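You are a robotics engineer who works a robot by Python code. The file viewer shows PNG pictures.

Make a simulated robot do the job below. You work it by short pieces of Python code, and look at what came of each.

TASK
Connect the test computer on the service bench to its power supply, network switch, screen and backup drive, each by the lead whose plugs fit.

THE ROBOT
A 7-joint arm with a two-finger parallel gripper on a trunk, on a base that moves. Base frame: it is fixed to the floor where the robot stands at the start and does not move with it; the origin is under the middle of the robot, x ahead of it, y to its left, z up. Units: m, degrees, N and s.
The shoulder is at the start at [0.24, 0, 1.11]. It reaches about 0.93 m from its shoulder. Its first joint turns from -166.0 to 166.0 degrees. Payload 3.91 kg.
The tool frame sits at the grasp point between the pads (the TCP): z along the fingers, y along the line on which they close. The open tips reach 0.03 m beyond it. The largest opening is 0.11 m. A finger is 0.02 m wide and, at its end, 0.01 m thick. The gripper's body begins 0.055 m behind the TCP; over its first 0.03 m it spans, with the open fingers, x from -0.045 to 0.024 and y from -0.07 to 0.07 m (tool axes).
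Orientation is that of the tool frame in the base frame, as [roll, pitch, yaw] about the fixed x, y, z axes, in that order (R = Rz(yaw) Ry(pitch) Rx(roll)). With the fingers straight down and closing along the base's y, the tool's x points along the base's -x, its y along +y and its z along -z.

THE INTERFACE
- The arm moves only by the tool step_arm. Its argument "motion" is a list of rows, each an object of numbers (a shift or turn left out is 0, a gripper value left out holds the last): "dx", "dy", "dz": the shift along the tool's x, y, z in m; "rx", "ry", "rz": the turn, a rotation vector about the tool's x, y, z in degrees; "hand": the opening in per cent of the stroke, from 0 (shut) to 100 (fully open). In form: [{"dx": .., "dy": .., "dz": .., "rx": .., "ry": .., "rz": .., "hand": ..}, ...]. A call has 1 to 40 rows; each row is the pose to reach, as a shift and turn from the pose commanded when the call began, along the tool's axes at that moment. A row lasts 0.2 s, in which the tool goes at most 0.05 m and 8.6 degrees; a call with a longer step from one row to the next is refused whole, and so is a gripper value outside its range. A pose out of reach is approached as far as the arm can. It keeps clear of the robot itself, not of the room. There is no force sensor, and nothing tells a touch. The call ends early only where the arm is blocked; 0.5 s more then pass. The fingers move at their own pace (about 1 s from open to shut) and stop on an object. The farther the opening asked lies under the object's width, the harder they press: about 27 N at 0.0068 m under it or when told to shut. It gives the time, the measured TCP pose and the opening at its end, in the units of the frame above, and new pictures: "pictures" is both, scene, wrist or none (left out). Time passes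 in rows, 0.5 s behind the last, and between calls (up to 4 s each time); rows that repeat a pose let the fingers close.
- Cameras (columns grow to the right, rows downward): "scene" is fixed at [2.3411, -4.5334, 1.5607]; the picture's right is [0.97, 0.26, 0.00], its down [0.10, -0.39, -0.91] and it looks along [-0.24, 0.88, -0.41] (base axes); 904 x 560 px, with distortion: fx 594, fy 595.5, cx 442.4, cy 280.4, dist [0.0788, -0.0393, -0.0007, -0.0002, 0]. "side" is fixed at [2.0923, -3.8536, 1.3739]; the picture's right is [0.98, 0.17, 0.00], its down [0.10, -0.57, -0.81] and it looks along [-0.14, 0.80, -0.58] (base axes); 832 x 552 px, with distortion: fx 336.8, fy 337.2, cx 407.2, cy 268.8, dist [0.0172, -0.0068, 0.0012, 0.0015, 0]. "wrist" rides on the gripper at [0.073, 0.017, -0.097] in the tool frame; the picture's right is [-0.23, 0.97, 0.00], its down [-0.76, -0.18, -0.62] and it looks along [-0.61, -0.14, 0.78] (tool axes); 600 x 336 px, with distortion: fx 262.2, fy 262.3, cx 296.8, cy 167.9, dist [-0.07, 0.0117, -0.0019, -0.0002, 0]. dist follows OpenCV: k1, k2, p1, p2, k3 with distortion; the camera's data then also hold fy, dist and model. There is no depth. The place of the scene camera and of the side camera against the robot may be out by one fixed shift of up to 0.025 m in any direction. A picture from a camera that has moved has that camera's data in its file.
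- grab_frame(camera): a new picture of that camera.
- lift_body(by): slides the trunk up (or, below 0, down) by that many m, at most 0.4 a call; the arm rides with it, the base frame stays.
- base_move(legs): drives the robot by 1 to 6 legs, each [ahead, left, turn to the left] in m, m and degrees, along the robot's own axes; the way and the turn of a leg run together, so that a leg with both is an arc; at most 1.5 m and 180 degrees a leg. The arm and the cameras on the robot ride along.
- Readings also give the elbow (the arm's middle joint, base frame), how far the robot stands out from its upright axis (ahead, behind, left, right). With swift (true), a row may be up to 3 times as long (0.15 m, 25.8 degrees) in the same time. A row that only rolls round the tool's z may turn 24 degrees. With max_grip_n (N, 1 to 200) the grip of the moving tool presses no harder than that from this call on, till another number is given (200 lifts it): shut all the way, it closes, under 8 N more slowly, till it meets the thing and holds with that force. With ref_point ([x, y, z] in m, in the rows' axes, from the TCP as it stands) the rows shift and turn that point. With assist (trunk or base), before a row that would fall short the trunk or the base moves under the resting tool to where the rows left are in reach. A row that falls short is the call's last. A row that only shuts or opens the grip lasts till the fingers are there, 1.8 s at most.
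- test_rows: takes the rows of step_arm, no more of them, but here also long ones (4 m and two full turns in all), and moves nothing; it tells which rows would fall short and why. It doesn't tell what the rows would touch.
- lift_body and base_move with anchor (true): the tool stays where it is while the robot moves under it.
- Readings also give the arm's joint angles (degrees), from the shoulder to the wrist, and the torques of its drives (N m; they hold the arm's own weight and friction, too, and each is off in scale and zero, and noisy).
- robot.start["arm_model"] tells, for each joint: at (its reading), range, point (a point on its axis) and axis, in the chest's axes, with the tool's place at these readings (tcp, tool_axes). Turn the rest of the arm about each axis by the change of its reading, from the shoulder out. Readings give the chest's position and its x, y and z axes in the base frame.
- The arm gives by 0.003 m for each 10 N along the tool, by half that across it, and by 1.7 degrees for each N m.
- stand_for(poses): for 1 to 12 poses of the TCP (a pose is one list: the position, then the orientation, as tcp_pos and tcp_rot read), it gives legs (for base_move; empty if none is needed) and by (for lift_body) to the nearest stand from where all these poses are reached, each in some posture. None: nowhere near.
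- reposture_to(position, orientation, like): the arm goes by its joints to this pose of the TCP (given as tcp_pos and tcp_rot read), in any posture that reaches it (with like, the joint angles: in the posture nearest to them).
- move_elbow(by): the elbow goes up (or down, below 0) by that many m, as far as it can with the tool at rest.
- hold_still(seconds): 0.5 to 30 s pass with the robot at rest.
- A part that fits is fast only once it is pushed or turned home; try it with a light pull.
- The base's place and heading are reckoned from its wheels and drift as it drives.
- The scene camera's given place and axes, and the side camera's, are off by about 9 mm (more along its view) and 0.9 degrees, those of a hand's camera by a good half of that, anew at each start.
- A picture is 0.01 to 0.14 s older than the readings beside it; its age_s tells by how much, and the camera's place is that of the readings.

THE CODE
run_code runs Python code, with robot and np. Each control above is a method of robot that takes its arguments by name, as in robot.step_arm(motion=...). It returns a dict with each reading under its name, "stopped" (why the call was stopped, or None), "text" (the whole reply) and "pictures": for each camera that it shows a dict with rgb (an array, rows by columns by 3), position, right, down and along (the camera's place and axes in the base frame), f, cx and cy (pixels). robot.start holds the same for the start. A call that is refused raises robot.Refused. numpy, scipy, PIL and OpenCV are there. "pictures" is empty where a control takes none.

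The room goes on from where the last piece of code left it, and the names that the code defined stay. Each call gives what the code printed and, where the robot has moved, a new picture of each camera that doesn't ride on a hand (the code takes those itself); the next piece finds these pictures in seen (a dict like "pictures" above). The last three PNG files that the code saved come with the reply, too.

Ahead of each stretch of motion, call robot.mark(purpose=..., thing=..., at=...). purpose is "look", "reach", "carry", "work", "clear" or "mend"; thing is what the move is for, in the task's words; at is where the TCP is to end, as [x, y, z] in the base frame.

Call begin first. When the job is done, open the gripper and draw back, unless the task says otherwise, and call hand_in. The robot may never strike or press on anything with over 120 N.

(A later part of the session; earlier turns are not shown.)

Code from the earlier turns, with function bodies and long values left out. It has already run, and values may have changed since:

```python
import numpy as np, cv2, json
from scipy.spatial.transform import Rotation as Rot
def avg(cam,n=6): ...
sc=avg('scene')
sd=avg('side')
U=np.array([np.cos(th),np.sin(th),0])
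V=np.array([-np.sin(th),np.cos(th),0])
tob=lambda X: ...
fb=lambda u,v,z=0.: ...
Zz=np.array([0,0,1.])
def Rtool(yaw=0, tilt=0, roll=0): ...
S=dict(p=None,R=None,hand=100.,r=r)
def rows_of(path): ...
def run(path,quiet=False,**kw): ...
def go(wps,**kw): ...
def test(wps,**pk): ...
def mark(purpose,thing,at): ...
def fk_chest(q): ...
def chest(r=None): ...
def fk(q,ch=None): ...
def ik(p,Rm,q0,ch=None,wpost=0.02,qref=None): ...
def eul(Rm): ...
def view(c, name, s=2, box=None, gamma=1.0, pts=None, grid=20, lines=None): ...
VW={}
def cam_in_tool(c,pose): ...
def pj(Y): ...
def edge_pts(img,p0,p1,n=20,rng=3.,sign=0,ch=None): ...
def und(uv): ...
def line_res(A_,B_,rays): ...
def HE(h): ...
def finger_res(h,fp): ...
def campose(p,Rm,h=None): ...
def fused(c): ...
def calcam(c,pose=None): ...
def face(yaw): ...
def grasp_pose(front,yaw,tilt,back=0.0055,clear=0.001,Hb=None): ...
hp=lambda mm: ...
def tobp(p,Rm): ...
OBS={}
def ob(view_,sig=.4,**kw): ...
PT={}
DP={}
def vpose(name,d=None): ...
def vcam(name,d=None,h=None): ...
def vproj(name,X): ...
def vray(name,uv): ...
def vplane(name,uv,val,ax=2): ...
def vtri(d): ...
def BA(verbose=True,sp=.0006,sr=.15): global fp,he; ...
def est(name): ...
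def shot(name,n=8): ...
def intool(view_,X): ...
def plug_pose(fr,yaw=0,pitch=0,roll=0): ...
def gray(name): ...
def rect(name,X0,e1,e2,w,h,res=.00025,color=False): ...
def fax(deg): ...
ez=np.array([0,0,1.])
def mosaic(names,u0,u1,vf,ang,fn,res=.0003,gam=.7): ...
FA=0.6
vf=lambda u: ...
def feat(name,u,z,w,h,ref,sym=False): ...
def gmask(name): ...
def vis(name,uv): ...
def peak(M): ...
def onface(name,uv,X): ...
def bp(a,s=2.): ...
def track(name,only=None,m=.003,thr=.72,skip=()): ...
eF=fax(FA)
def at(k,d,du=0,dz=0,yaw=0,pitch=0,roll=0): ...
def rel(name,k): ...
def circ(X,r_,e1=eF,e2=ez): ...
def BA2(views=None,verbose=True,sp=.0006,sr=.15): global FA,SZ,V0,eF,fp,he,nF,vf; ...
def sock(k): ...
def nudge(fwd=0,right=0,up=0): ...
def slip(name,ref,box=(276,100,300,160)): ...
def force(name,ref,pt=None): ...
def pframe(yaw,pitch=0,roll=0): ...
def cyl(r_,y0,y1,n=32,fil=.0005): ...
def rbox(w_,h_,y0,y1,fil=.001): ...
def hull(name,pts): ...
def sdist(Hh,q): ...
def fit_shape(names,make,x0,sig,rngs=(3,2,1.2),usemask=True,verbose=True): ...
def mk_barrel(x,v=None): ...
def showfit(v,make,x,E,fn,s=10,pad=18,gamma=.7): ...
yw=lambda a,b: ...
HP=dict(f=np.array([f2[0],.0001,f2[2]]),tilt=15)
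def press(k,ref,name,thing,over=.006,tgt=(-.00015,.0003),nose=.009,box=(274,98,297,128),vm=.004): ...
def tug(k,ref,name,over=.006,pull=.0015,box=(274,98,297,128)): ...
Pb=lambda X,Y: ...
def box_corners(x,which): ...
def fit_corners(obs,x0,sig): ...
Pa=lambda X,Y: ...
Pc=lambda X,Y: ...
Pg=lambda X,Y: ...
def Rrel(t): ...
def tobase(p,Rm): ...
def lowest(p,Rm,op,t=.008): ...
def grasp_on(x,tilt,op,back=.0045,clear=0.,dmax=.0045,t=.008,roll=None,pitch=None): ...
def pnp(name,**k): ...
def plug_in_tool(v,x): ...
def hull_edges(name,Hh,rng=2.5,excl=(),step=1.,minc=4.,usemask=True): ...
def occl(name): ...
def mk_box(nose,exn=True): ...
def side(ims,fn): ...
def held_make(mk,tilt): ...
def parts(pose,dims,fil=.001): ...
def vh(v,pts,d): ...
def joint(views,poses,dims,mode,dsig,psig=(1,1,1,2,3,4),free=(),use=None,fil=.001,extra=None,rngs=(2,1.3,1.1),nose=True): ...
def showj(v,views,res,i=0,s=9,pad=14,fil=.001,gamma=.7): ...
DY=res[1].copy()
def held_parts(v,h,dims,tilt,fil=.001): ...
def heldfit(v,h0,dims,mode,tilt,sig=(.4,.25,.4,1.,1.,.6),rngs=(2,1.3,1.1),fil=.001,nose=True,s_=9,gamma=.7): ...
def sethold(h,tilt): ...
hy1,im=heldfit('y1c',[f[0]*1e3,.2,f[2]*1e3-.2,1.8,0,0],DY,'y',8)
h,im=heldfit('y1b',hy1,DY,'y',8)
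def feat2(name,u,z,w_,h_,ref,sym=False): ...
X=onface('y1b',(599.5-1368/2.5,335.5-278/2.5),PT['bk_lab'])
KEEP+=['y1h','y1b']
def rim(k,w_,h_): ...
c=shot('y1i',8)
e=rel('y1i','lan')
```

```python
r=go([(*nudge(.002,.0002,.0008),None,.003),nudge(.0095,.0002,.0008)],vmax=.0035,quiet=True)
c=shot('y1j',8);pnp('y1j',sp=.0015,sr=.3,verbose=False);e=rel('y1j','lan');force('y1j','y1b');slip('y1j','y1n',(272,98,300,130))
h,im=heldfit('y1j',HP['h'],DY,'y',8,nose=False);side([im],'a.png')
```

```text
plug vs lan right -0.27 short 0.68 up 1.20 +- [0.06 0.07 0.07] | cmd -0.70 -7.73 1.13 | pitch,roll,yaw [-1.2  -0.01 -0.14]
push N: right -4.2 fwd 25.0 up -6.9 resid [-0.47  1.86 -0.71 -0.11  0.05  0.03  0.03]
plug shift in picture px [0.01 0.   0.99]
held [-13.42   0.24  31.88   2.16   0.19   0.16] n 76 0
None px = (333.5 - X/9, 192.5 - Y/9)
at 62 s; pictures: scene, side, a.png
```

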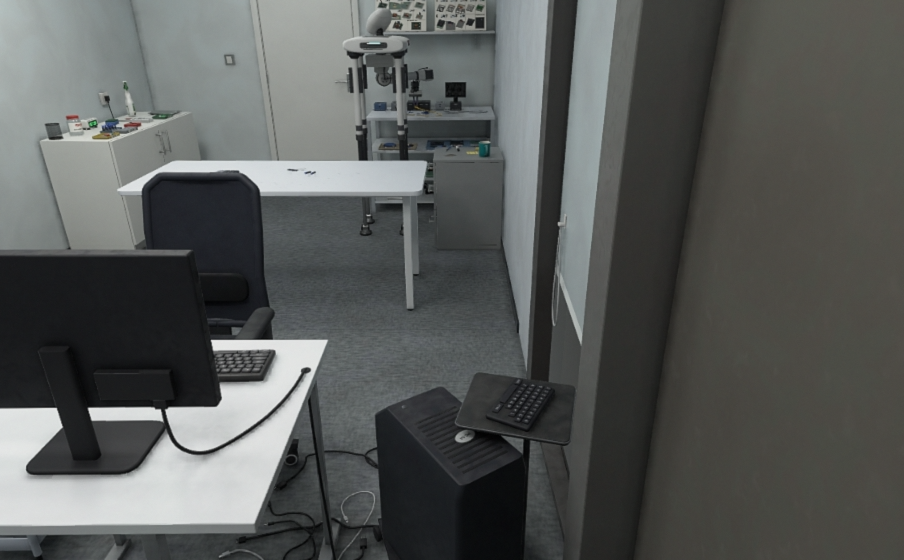

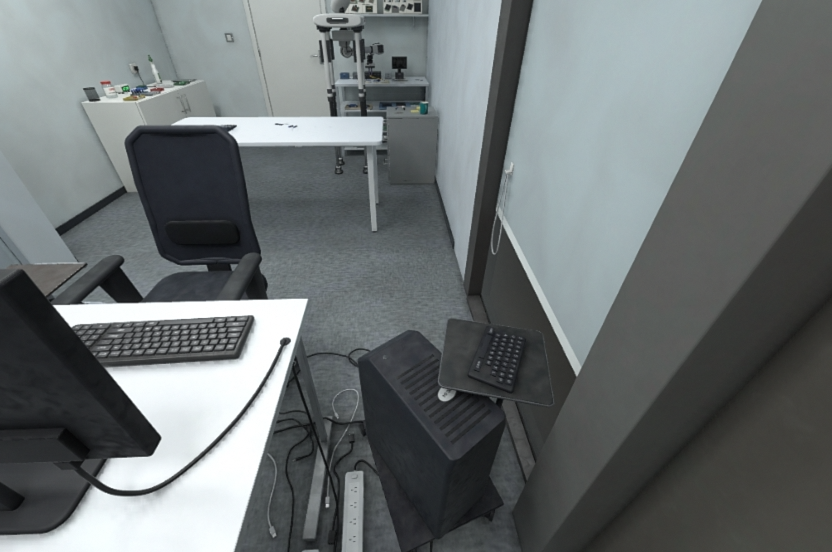

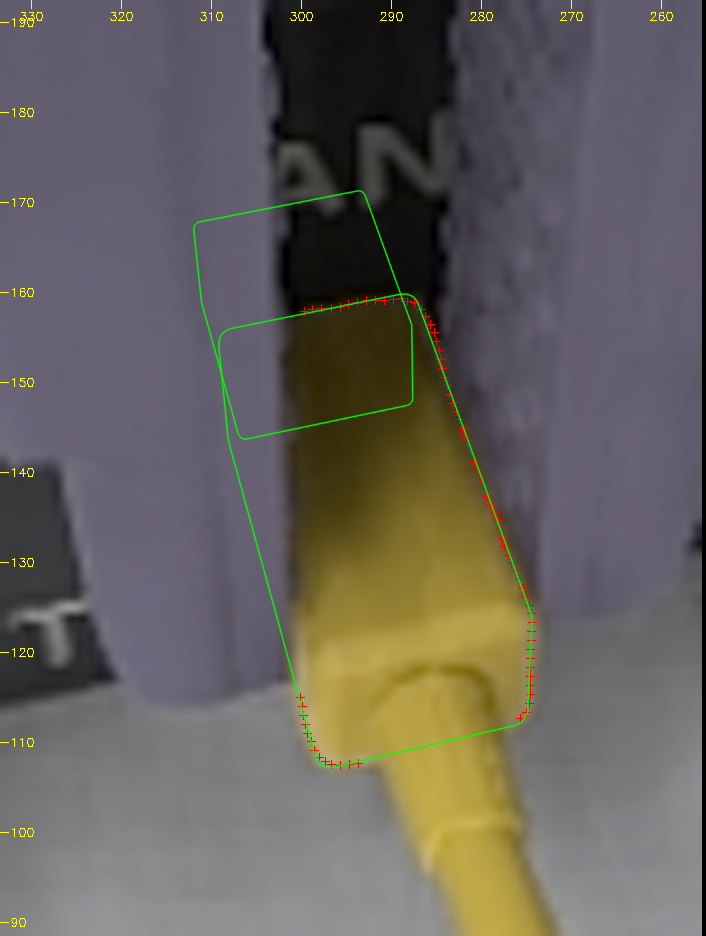

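```python
r=go([nudge(.002,0,.0003)],vmax=.0035,quiet=True)
c=shot('y1k',8);pnp('y1k',sp=.0015,sr=.3,verbose=False);e=rel('y1k','lan');force('y1k','y1b');slip('y1k','y1n',(272,98,300,130))
```

```text
plug vs lan right -0.31 short 0.62 up 1.27 +- [0.06 0.07 0.07] | cmd -0.70 -9.73 1.43 | pitch,roll,yaw [-1.53 -0.03 -0.16]
push N: right -5.2 fwd 30.3 up -4.7 resid [ 0.64  2.23 -0.9  -0.28  0.13  0.11  0.02]
plug shift in picture px [ 0.04 -0.01  0.99]
at 63 s; pictures: scene, side
```

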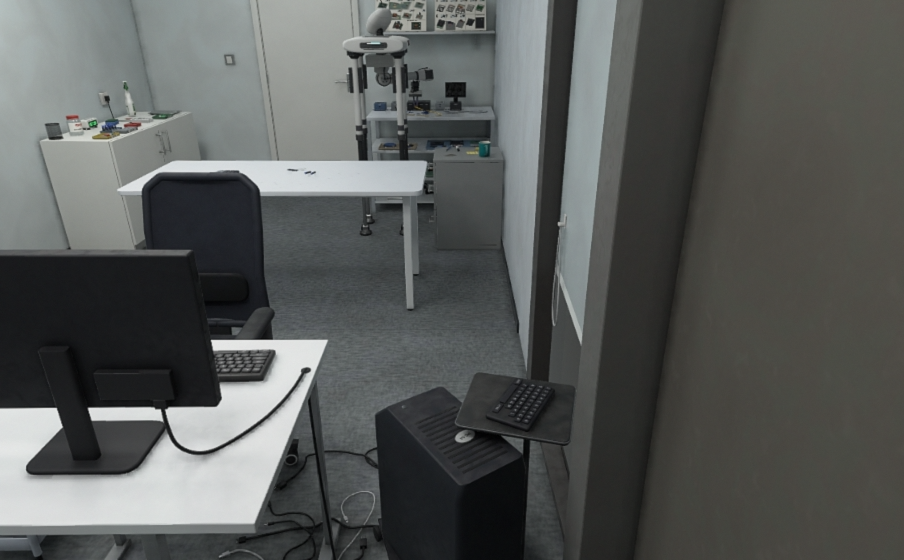

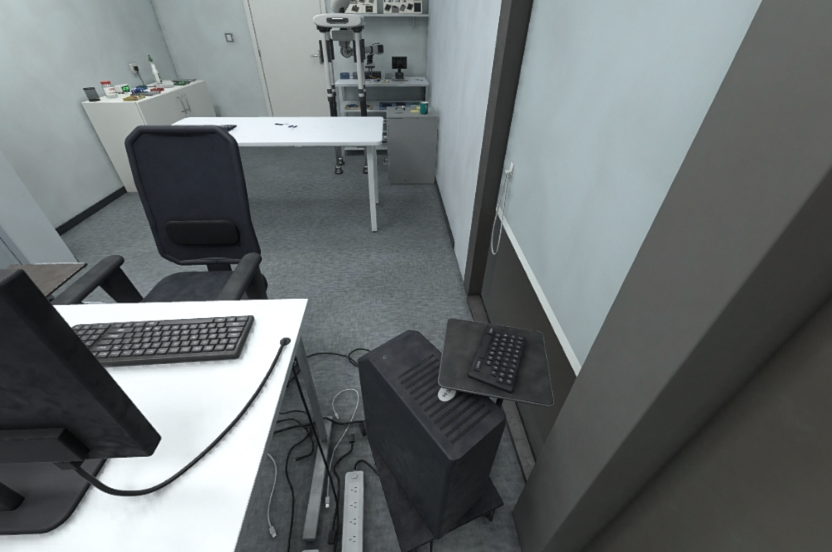

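```python
r=go([nudge(-.0116,0,0)],vmax=.006,quiet=True)
c=shot('y1m',8);pnp('y1m',sp=.0015,sr=.3,verbose=False);e=rel('y1m','lan');force('y1m','y1b');slip('y1m','y1n',(272,98,300,130))
s2=avg('scene',10);s3=avg('side',10)
side([np.vstack([cv2.resize(s2['rgb'][95:125,360:500],None,fx=10,fy=10,interpolation=cv2.INTER_CUBIC),cv2.resize(sc['rgb'][95:125,360:500],None,fx=10,fy=10,interpolation=cv2.INTER_CUBIC),cv2.resize(s3['rgb'][66:90,330:430],None,fx=14,fy=14,interpolation=cv2.INTER_CUBIC),cv2.resize(sd['rgb'][66:90,330:430],None,fx=14,fy=14,interpolation=cv2.INTER_CUBIC)])],'a.png')
```

```text
plug vs lan right -0.31 short 0.69 up 1.01 +- [0.06 0.06 0.06] | cmd -0.70 1.87 1.43 | pitch,roll,yaw [ 0.15 -0.09 -0.2 ]
push N: right -1.7 fwd -2.4 up 1.8 resid [-0.38  0.34 -0.13  0.43 -0.08 -0.02 -0.02]
plug shift in picture px [ 0.02 -0.02  0.99]
at 64 s; pictures: scene, side, a.png
```

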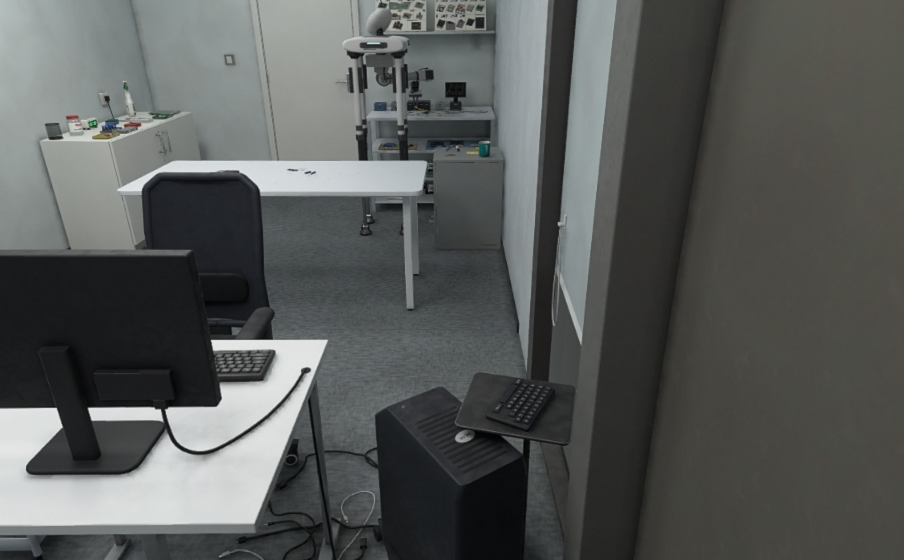

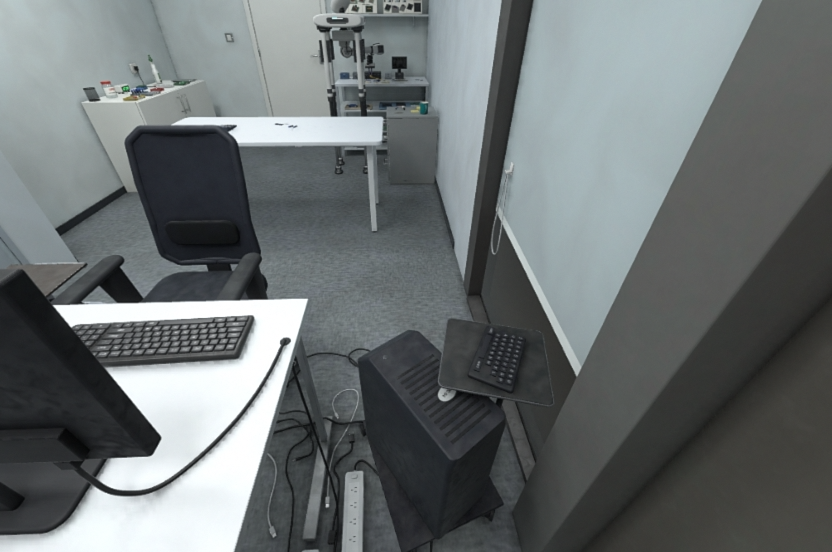

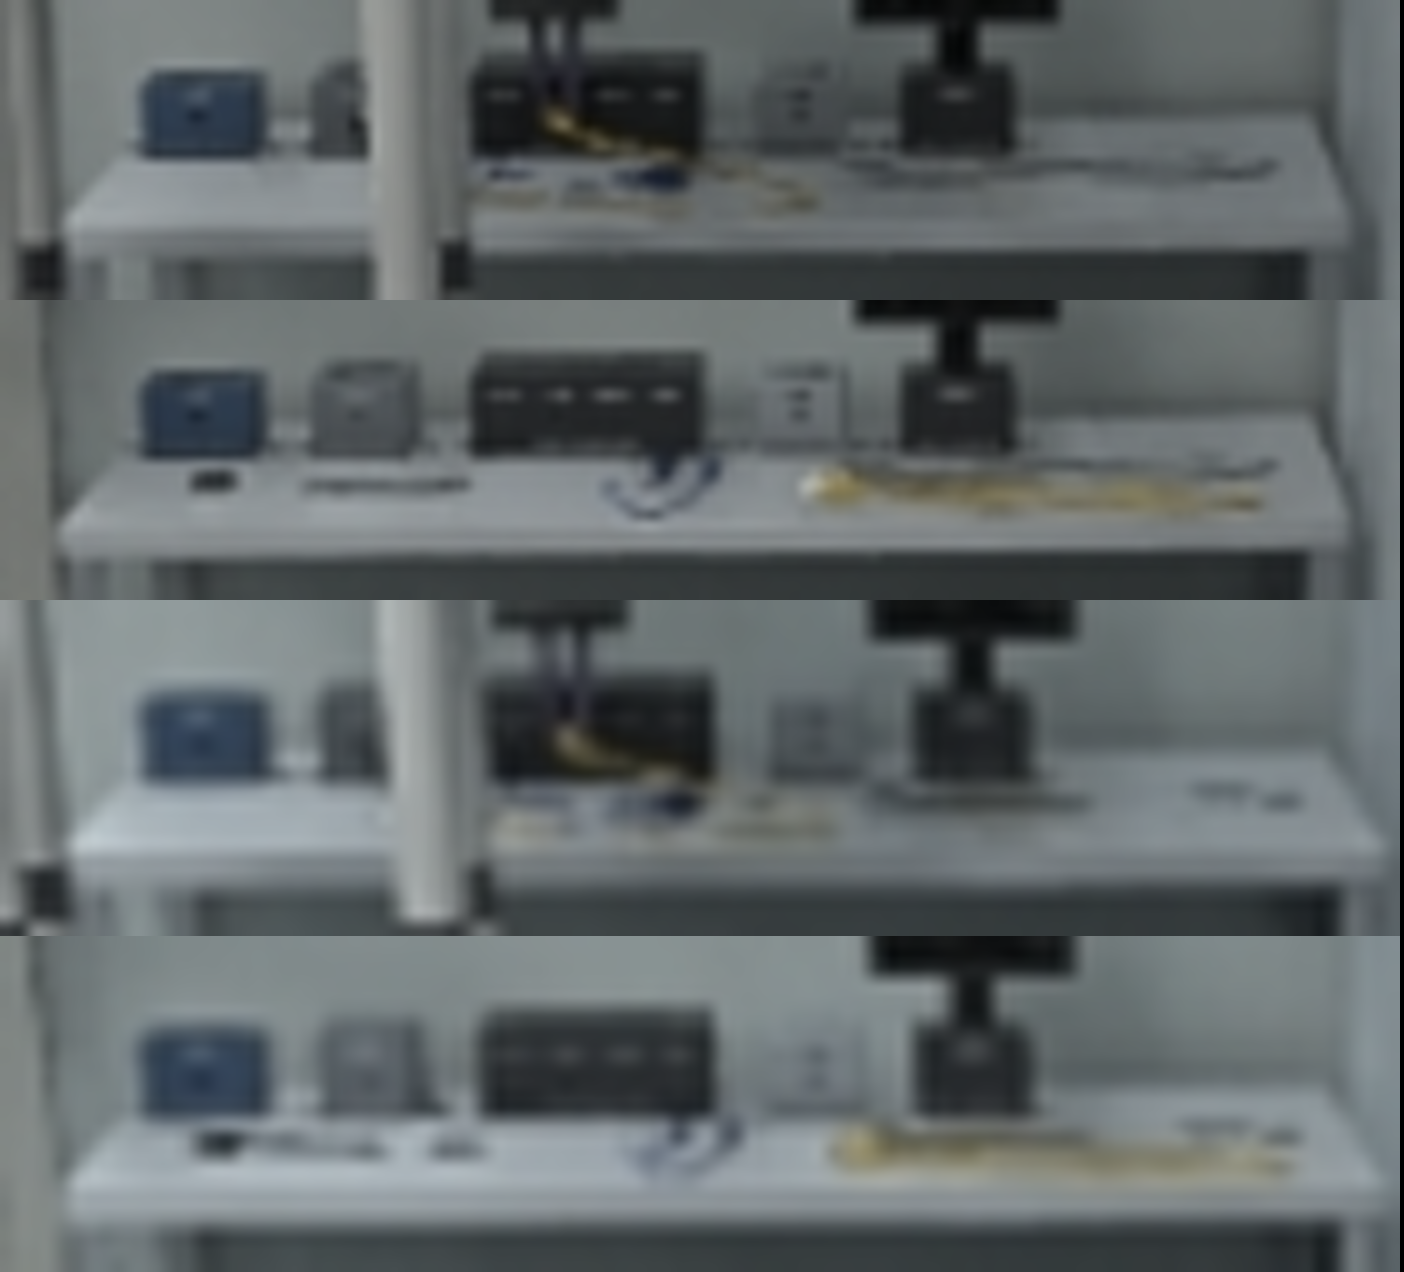

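```python
p1=S['p']-S['R'][:,2]*.05-V*.008
pv,Rv=fb(.44,.12,.975),Rtool(80,5)
wp=[(p1,S['R'],None,.03),(fb(.40,.21,.96),Rtool(35,6),hp(60)),(pv,Rv,hp(60))]
test(wp)
mark('clear','yellow network lead, first plug',p1)
r=run([(S['p'],S['R'],hp(28))],quiet=True)
mark('reach','yellow network lead, second plug',fb(.30,.10,.835))
r=go(wp)
c=shot('o2',12);pnp('o2');view(c,'c.png',2.5,gamma=.8);
```

```text
16 rows
every row is in reach
t 68.7 tcp(b) [0.4391 0.1202 0.9754] err mm(b) [-0.9  0.2  0.4] deg [0.12 0.08 0.03] grip 0.0596 
 q [108.5, 94.3, -82.2, 122.1, 102.4, -92.1, -64.3] tq [0.85, 10.47, 9.02, 0.0, 0.12, -0.24, 0.04] elbow [ 0.519  -0.2373  1.1453] trunk [-0.63, 0.053]
o2 9 ['pc_Svid', 'pc_Susb', 'pc_lablan', 'pc_labvid0', 'pc_labvid1', 'pc_labusb', 'pc_t1', 'pc_t2', 'pc_t3'] 
  rms px 0.17 d [-0.2 -0.6 -0.2] [-0.11  0.01  0.06]
c.png px = (599.5 - X/2.5, 335.5 - Y/2.5)
at 69 s; pictures: scene, side, c.png
```

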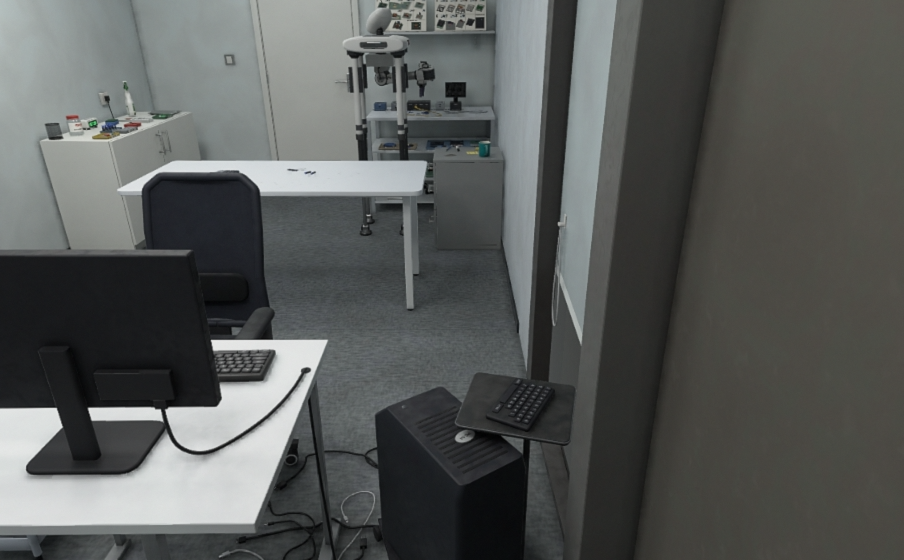

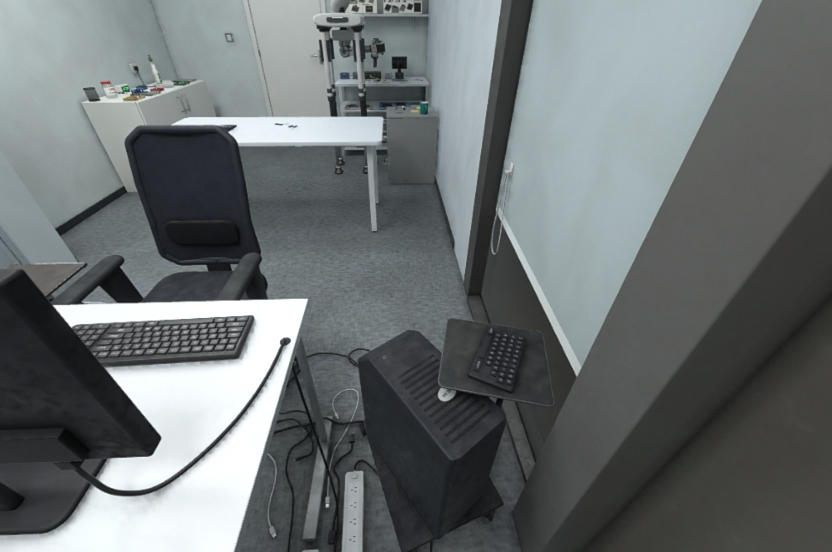

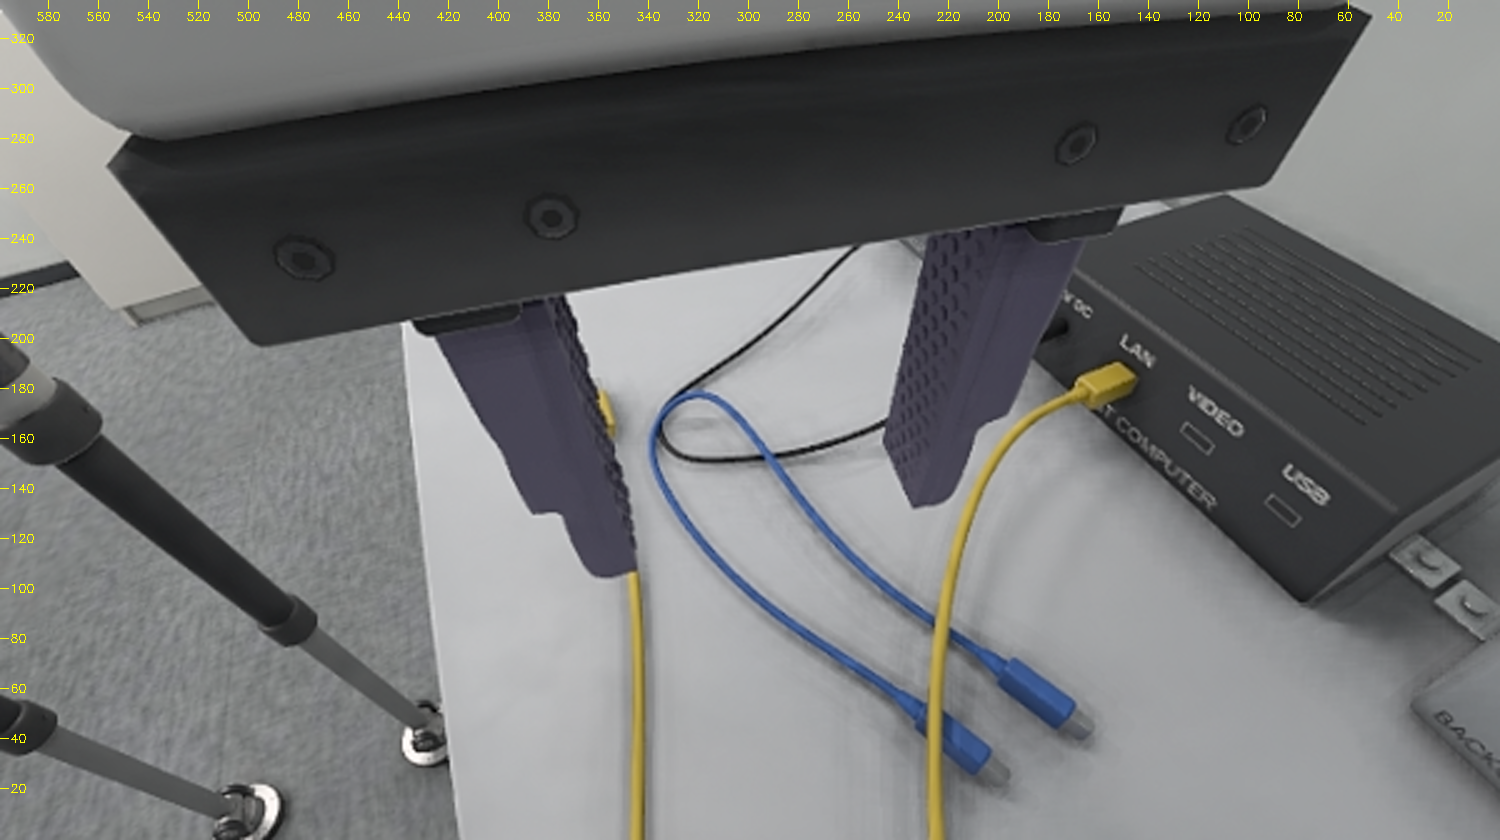

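```python
view(c,'a.png',12,(155,10,255,85),gamma=.7,grid=10)
view(c,'b.png',10,(310,130,400,200),gamma=.8,grid=10)
P25=lambda X,Y:(599.5-X/2.5,335.5-Y/2.5)
for n,p_,z in(('y2 front right',(603,390),.81),('y2 rear right',(614,432),.81),('ycable',(634,575),.803),('ycable',(637,835),.803),('b1 front',(1068,712),.807),('b1 rear',(1006,672),.807),('b2 front',(983,762),.807),('b2 rear',(922,717),.807),('bloop',(690,395),.81),('kloop',(662,430),.803)):
    print(n,(vplane('o2',P25(*p_),z)*1e3).round())
```

```text
a.png px = (254.5 - X/12, 84.5 - Y/12)
b.png px = (399.5 - X/10, 199.5 - Y/10)
y2 front right [235. 104. 810.]
y2 rear right [269. 101. 810.]
ycable [352.  87. 803.]
ycable [453.  58. 803.]
b1 front [482. 221. 807.]
b1 rear [459. 209. 807.]
b2 front [483. 181. 807.]
b2 rear [460. 170. 807.]
bloop [261. 147. 810.]
kloop [273. 126. 803.]
at 69 s; pictures: a.png, b.png
```

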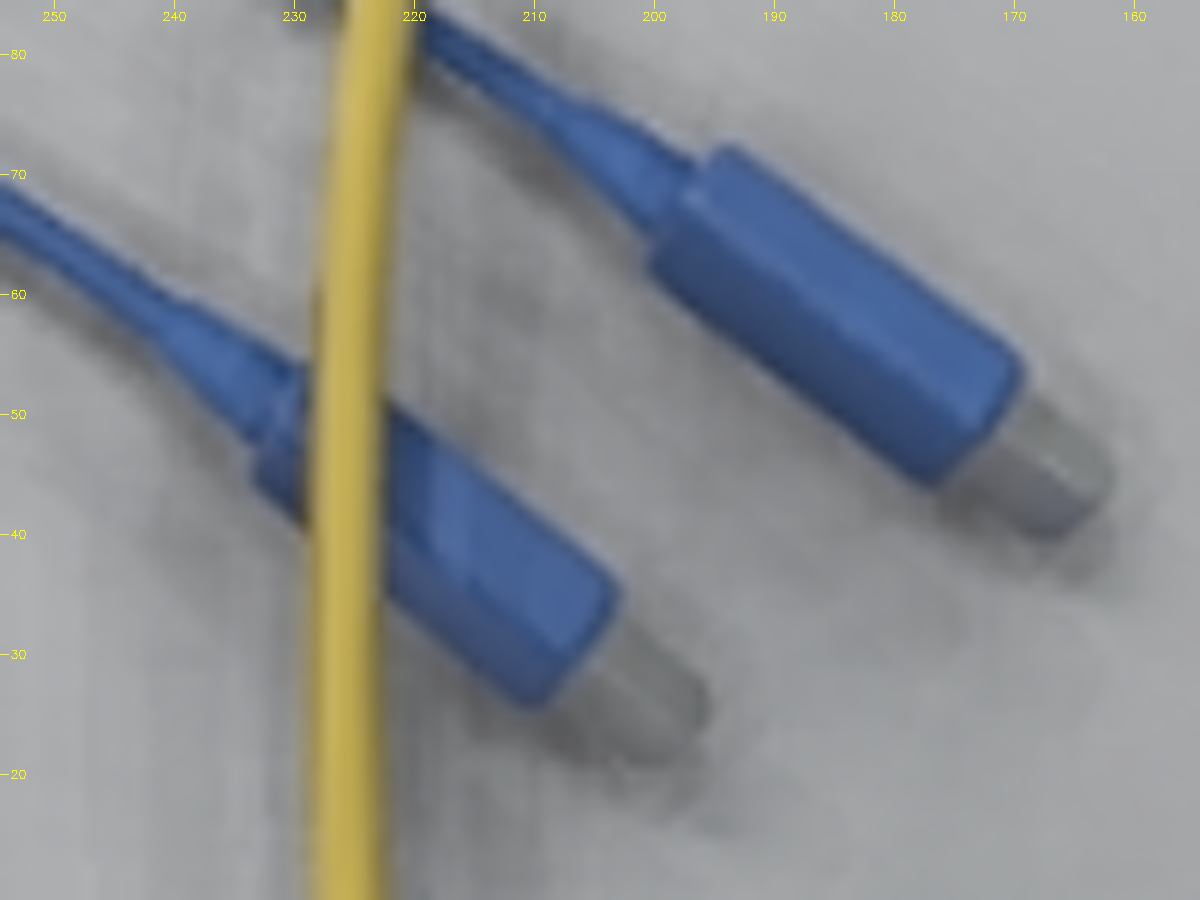

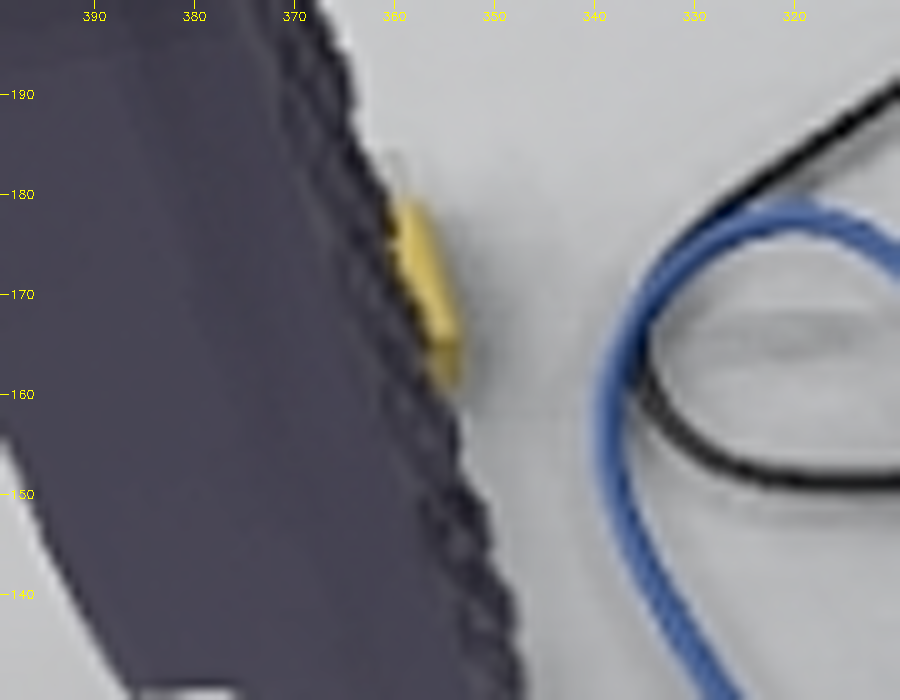

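```python
pg,Rg=grasp_pose(fb(.239,.097),85,12,back=.004,clear=.003)
ph=pg-Rg[:,2]*0.052
wp=[(ph+Zz*.02+U*.03,Rg,hp(38)),(ph,Rg,hp(38))]
test(wp)
r=go(wp)
c=shot('y2h',12);pnp('y2h');view(c,'c.png',2.5,gamma=.8);view(c,'a.png',12,(260,65,340,145),gamma=.8,grid=10);
```

```text
7 rows
every row is in reach
t 70.6 tcp(b) [0.2695 0.0937 0.8846] err mm(b) [-0.2 -0.6 -0.9] deg [-0.11 -0.09 -0.14] grip 0.0377 
 q [102.4, 86.3, -94.8, 142.9, 92.3, -81.4, -43.6] tq [0.6, 8.03, 6.95, 1.27, 0.07, 0.15, 0.0] elbow [ 0.523  -0.2021  1.0902] trunk [-0.63, 0.053]
y2h 4 ['ps_lab0', 'ps_lab1', 'ps_t1', 'ps_t2'] 
  rms px 0.05 d [-0.2 -0.3 -0.2] [-0.09  0.    0.08]
c.png px = (599.5 - X/2.5, 335.5 - Y/2.5)
a.png px = (339.5 - X/12, 144.5 - Y/12)
at 71 s; pictures: scene, side, c.png, a.png
```

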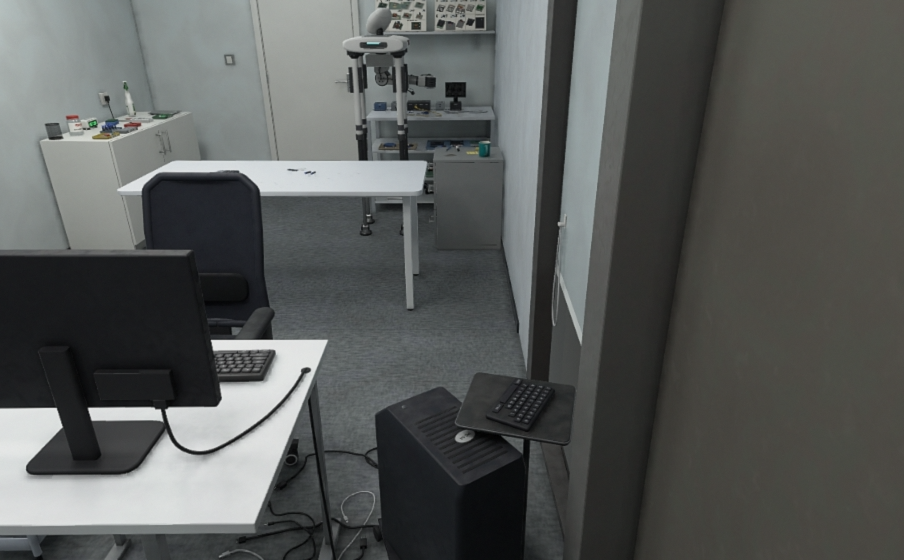

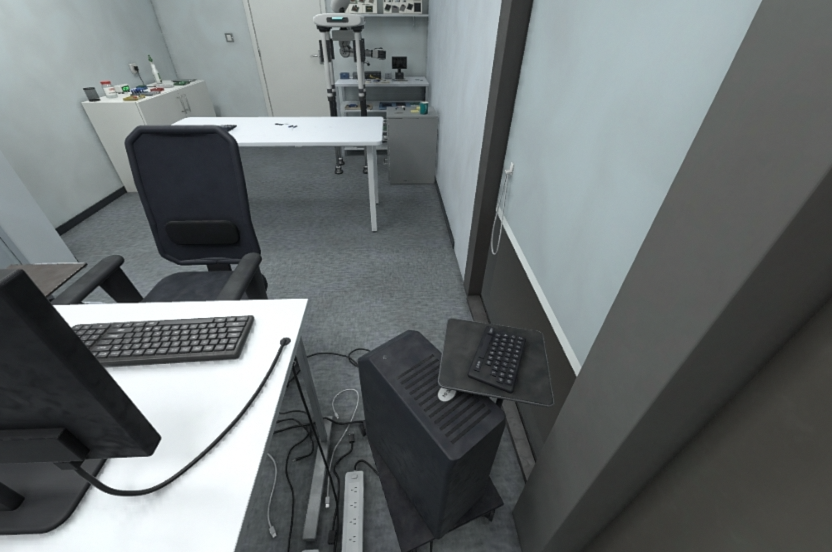

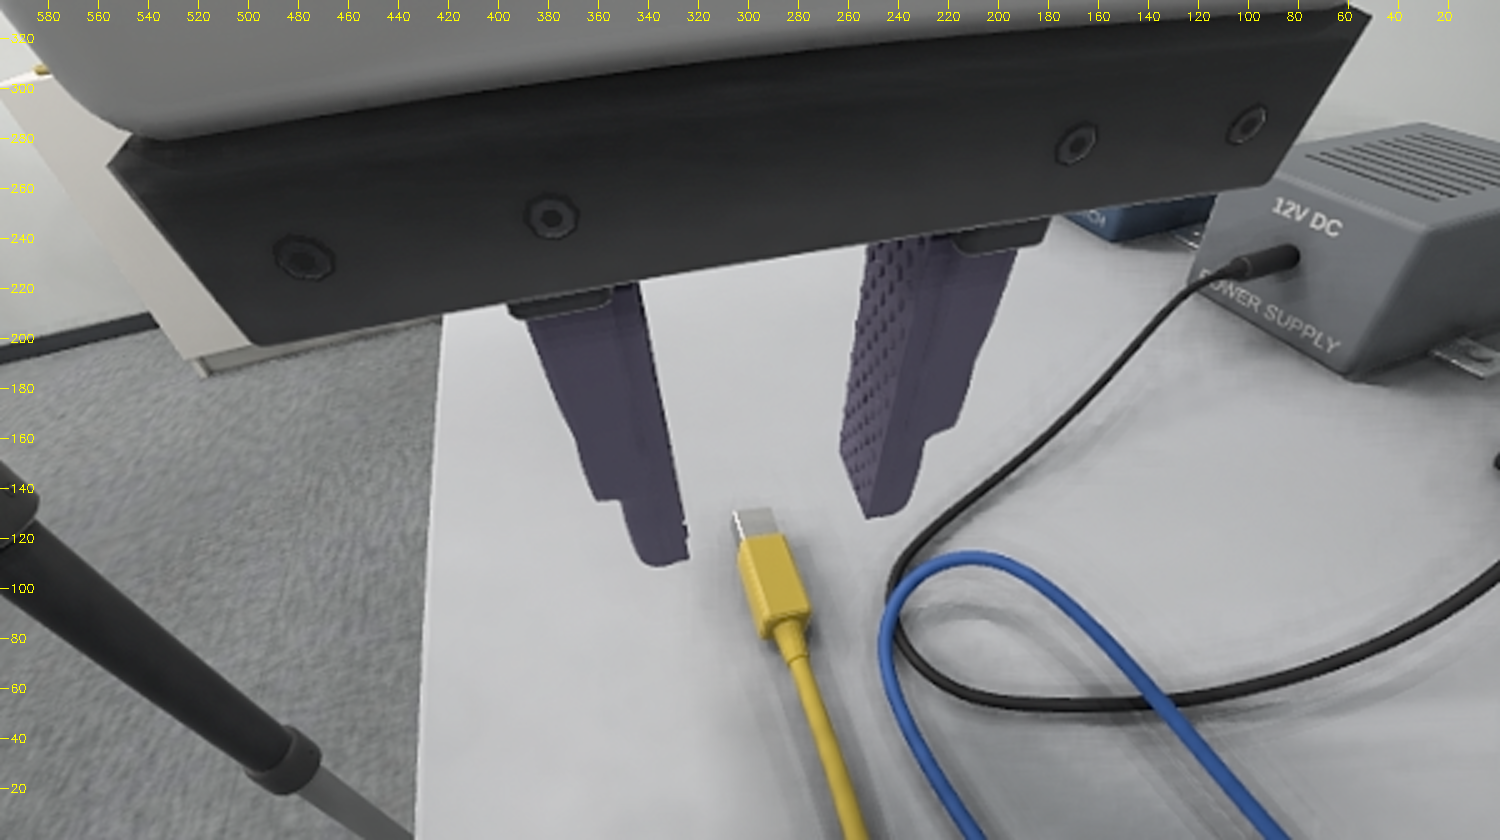

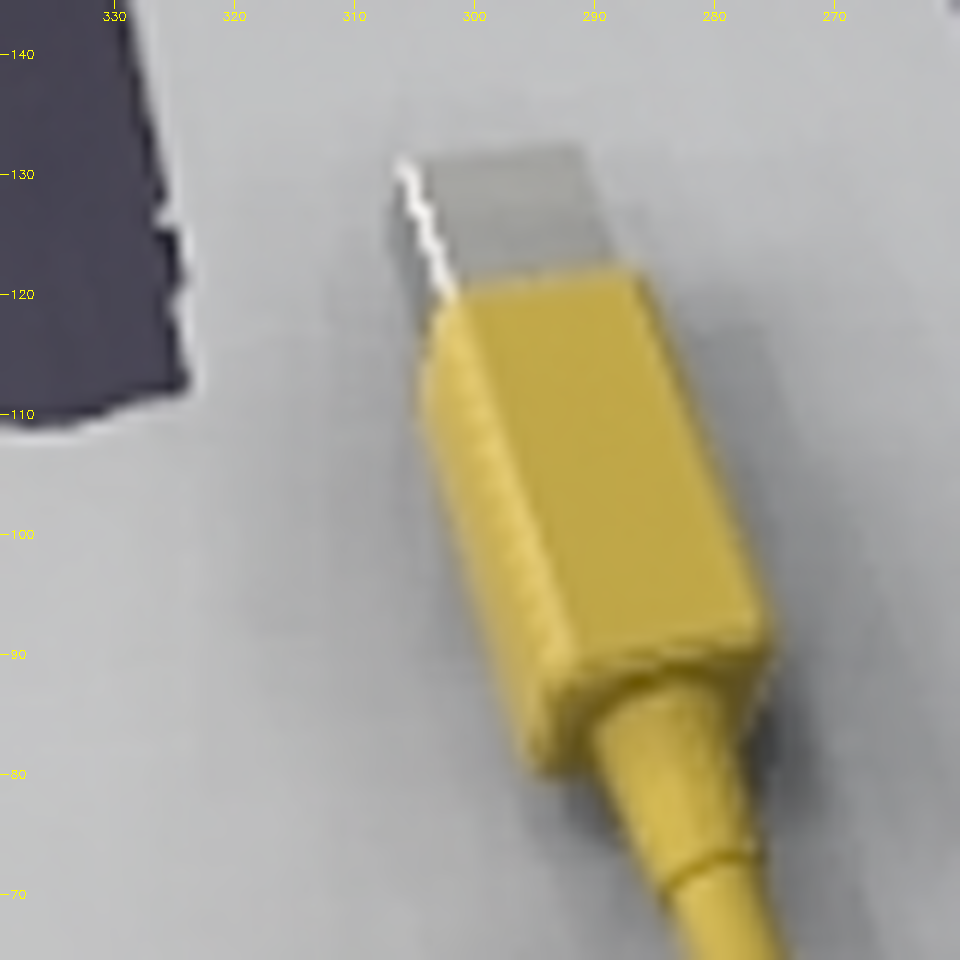

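```python
Pa=lambda X,Y:(339.5-X/12,144.5-Y/12)
x=fit_corners({'y2h':dict(flt=Pa(445,293),frt=Pa(640,268),blt=Pa(570,665),brt=Pa(772,638),fld=Pa(418,390),bld=Pa(532,772))},[238,97,808.5,85,5,10,13.3,11.6,27],[5,5,.5,10,3,20,.1,.1,.1])
onb=lambda ps,dm,D:[(parts(p_,dm)[0][:,2].min()-.8001)/.00015 for p_ in ps]
res=joint(['y2h'],[x[:6]],DY,'y',[.02]*6,psig=(2,2,2,3,3,5),extra=onb)
side([showj('y2h',['y2h'],res,s=12)],'a.png');xy2=res[0][0]
```

```text
corners [237.49  97.47 808.48  88.3    5.59  13.19  13.29  11.59  27.  ] rms px 0.23
pose [238.4   97.31 809.25  87.7    5.61  10.3 ] +- [0.17 0.06 0.21 0.21 0.46 0.59]
dims [13.29 11.55 26.96 12.04  8.25 11.21] +- [0.02 0.02 0.02 0.02 0.02 0.02] views []
None px = (320.5 - X/12, 146.5 - Y/12)
at 71 s; pictures: a.png
```

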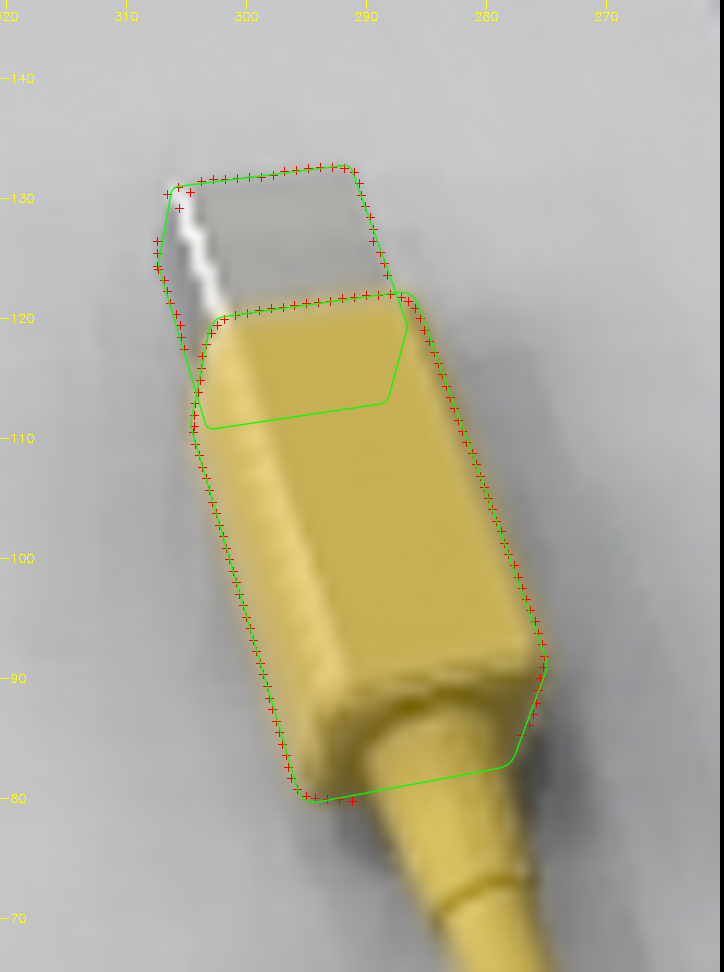

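```python
pg,Rg=grasp_on(xy2,8,.020,back=.005,clear=.0006)
mark('reach','yellow network lead, second plug',pg)
r=go([(pg-Rg[:,2]*.022,Rg,hp(24)),(pg,Rg,hp(20),.012)],vmax=.025,quiet=True)
c=shot('y2g',12);c['held']=True;pnp('y2g');est('y2g')
res=joint(['y2h','y2g'],[xy2],DY,'y',[.02]*6,psig=(1,1,1,2,2,3),extra=onb,free=('y2g',))
DP['y2g']=res[2][1];f,Rtp=plug_in_tool('y2g',res[0][0]);an=Rot.from_matrix(Rrel(8)@Rtp).as_euler('xyz',degrees=True);print(f*1e3,an)
A1=showj('y2g',['y2h','y2g'],res)
if abs(f[1])<.002 and abs(an[1])<5:
    r=run([(S['p'],S['R'],0.)],quiet=True);print(r['grip_width'])
    c=shot('y2c',12);hy2,im=heldfit('y2c',[f[0]*1e3,.2,f[2]*1e3,an[0],0,0],DY,'y',8);side([A1,im],'a.png')
```

```text
depth past the axis 2.9 mm
y2g 2 ['ps_t1', 'ps_t2'] 
  rms px 0.03 d [-0.   0.1  0.3] [ 0.1   0.03 -0.01]
    y2g read [ 1.7 -0.1  0.7] [ 0.1   0.11 -0.01]
    y2g cam [ 0.7 -1.5  0. ] [ 0.16  0.09 -0.07]
    y2g fk [ 0.9 -0.3  0.8] [ 0.11  0.09 -0.09]
pose [238.38  97.29 809.23  87.81   5.56  10.32] +- [0.13 0.05 0.16 0.15 0.29 0.36]
dims [13.29 11.54 26.96 12.04  8.25 11.21] +- [0.02 0.02 0.02 0.02 0.02 0.02] views [('y2g', array([ 0.1, -0. ,  0.3]))]
[-15.741   -0.5116  31.2697] [-0.1745  0.2044  0.1374]
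None px = (325.5 - X/9, 188.5 - Y/9)
0.0129
held [-15.82   0.12  31.15  -0.57  -0.2    0.38] n 68 17
None px = (334.5 - X/9, 196.5 - Y/9)
at 73 s; pictures: scene, side, a.png
```

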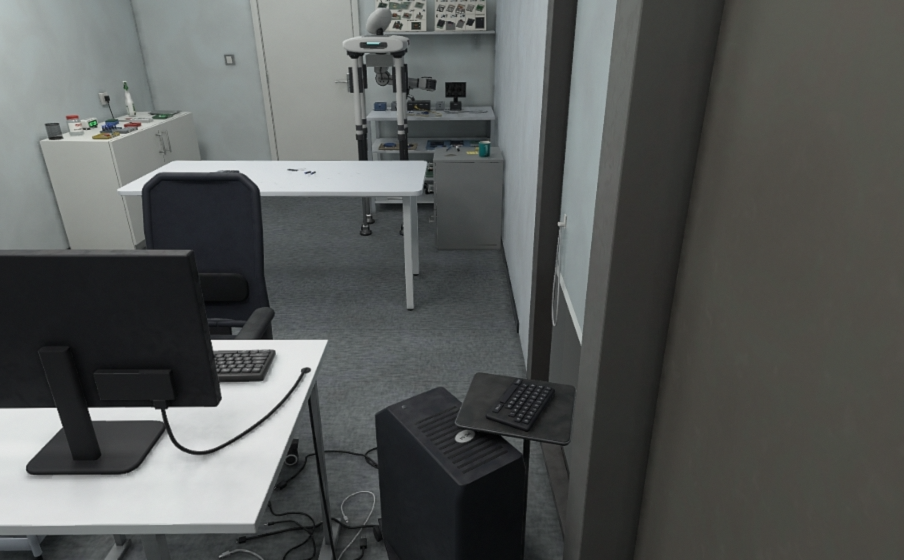

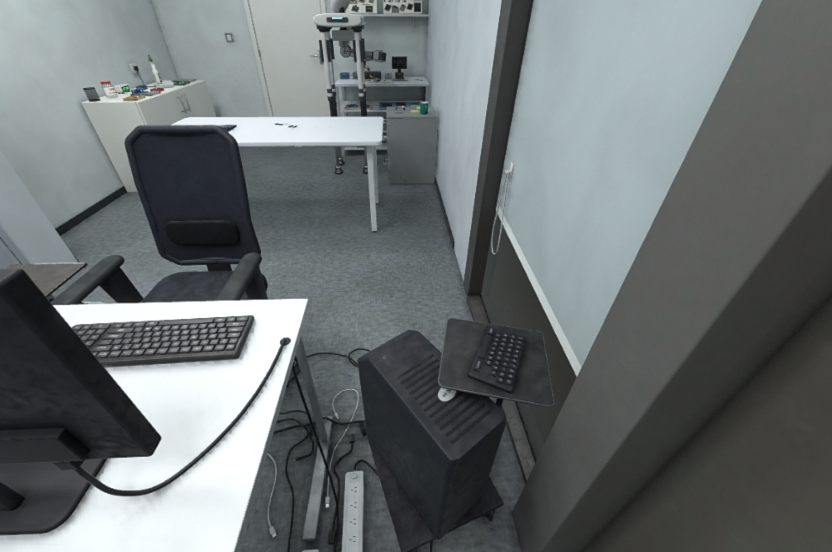

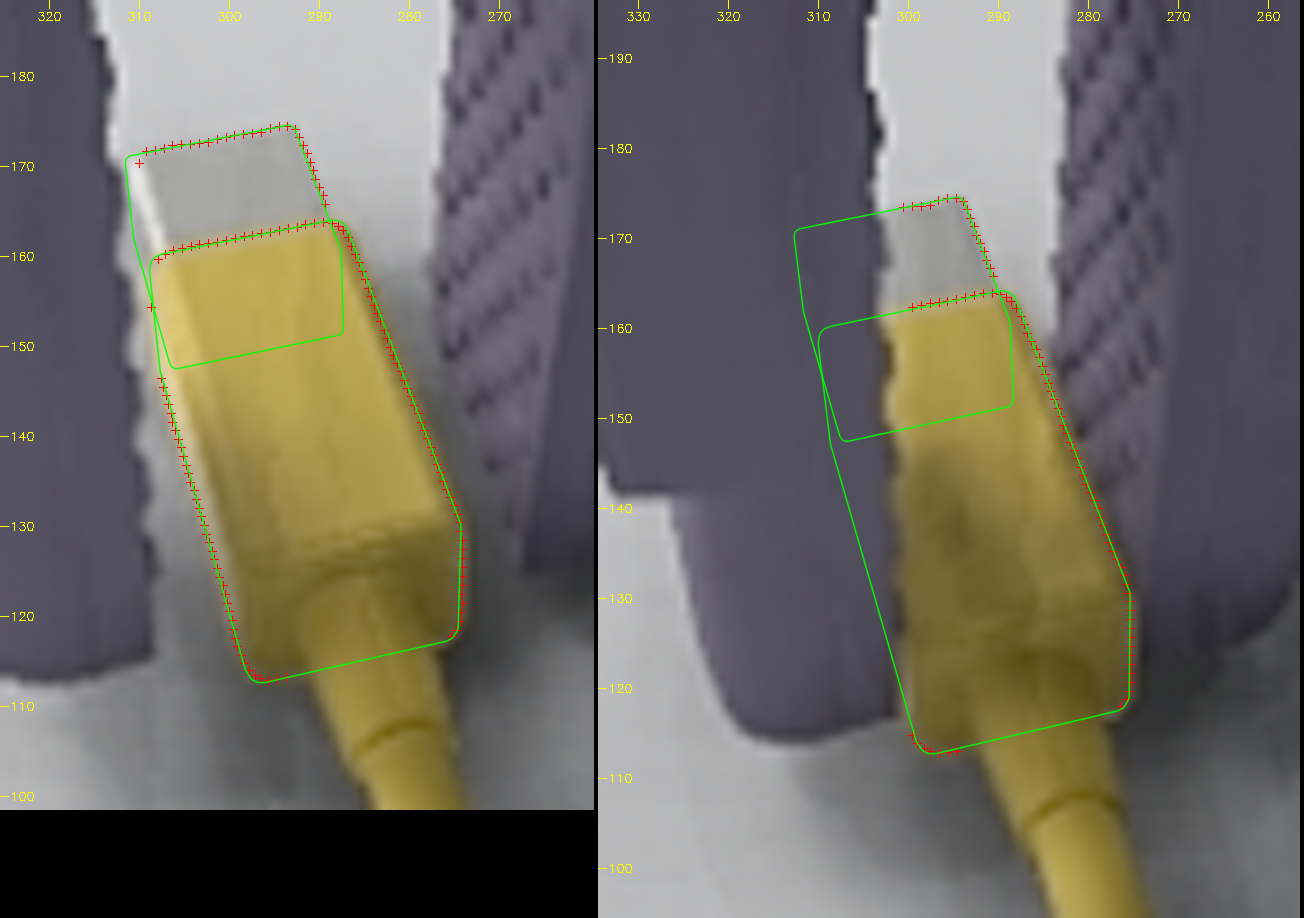

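```python
sethold(hy2,8)
wp=[(S['p']+Zz*.04,S['R'],0,.025),plug_pose((.215,.11,.97),82,-6),plug_pose((.11,.19,1.0),45,-6),plug_pose((.06,.26,.93),5,0),at('sw',.045,dz=.008),(*at('sw',.0165,du=-.0002,dz=.0008),0,.015)]
test(wp,vmax=.035)
mark('carry','yellow network lead, second plug, to the network switch socket',at('sw',0)[0])
r=go(wp,vmax=.035)
c=shot('y2b',12);pnp('y2b');e=rel('y2b','sw')
h,im=heldfit('y2b',hy2,DY,'y',8);side([im],'a.png')
view(c,'c.png',2.5,gamma=.7,lines=[vproj('y2b',rim('sw',.0135,.0098))]);
```

```text
24 rows
every row is in reach
t 78.7 tcp(b) [0.0579 0.3067 0.8646] err mm(b) [ 0.6  1.  -0. ] deg [ 0.23 -0.29 -0.09] grip 0.0129 
 q [42.0, 99.6, -103.7, 113.1, 84.9, -71.1, 72.7] tq [-0.4, 11.68, 8.69, -0.58, -0.21, 0.05, 0.06] elbow [0.3764 0.1275 1.1653] trunk [-0.63, 0.053]
y2b 5 ['ps_lab0', 'ps_lab1', 'ps_t0', 'ps_t1', 'ps_t2'] 
  rms px 0.04 d [0.5 0.1 0.7] [ 0.07 -0.07 -0.02]
plug vs sw right 0.73 short 16.08 up 1.25 +- [0.42 0.48 0.44] | cmd -0.20 16.50 0.80 | pitch,roll,yaw [ 0.22 -0.23 -0.11]
held [-15.86   0.15  31.12  -0.16  -0.09   0.53] n 69 16
None px = (334.5 - X/9, 196.5 - Y/9)
c.png px = (599.5 - X/2.5, 335.5 - Y/2.5)
at 79 s; pictures: scene, side, a.png, c.png
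```

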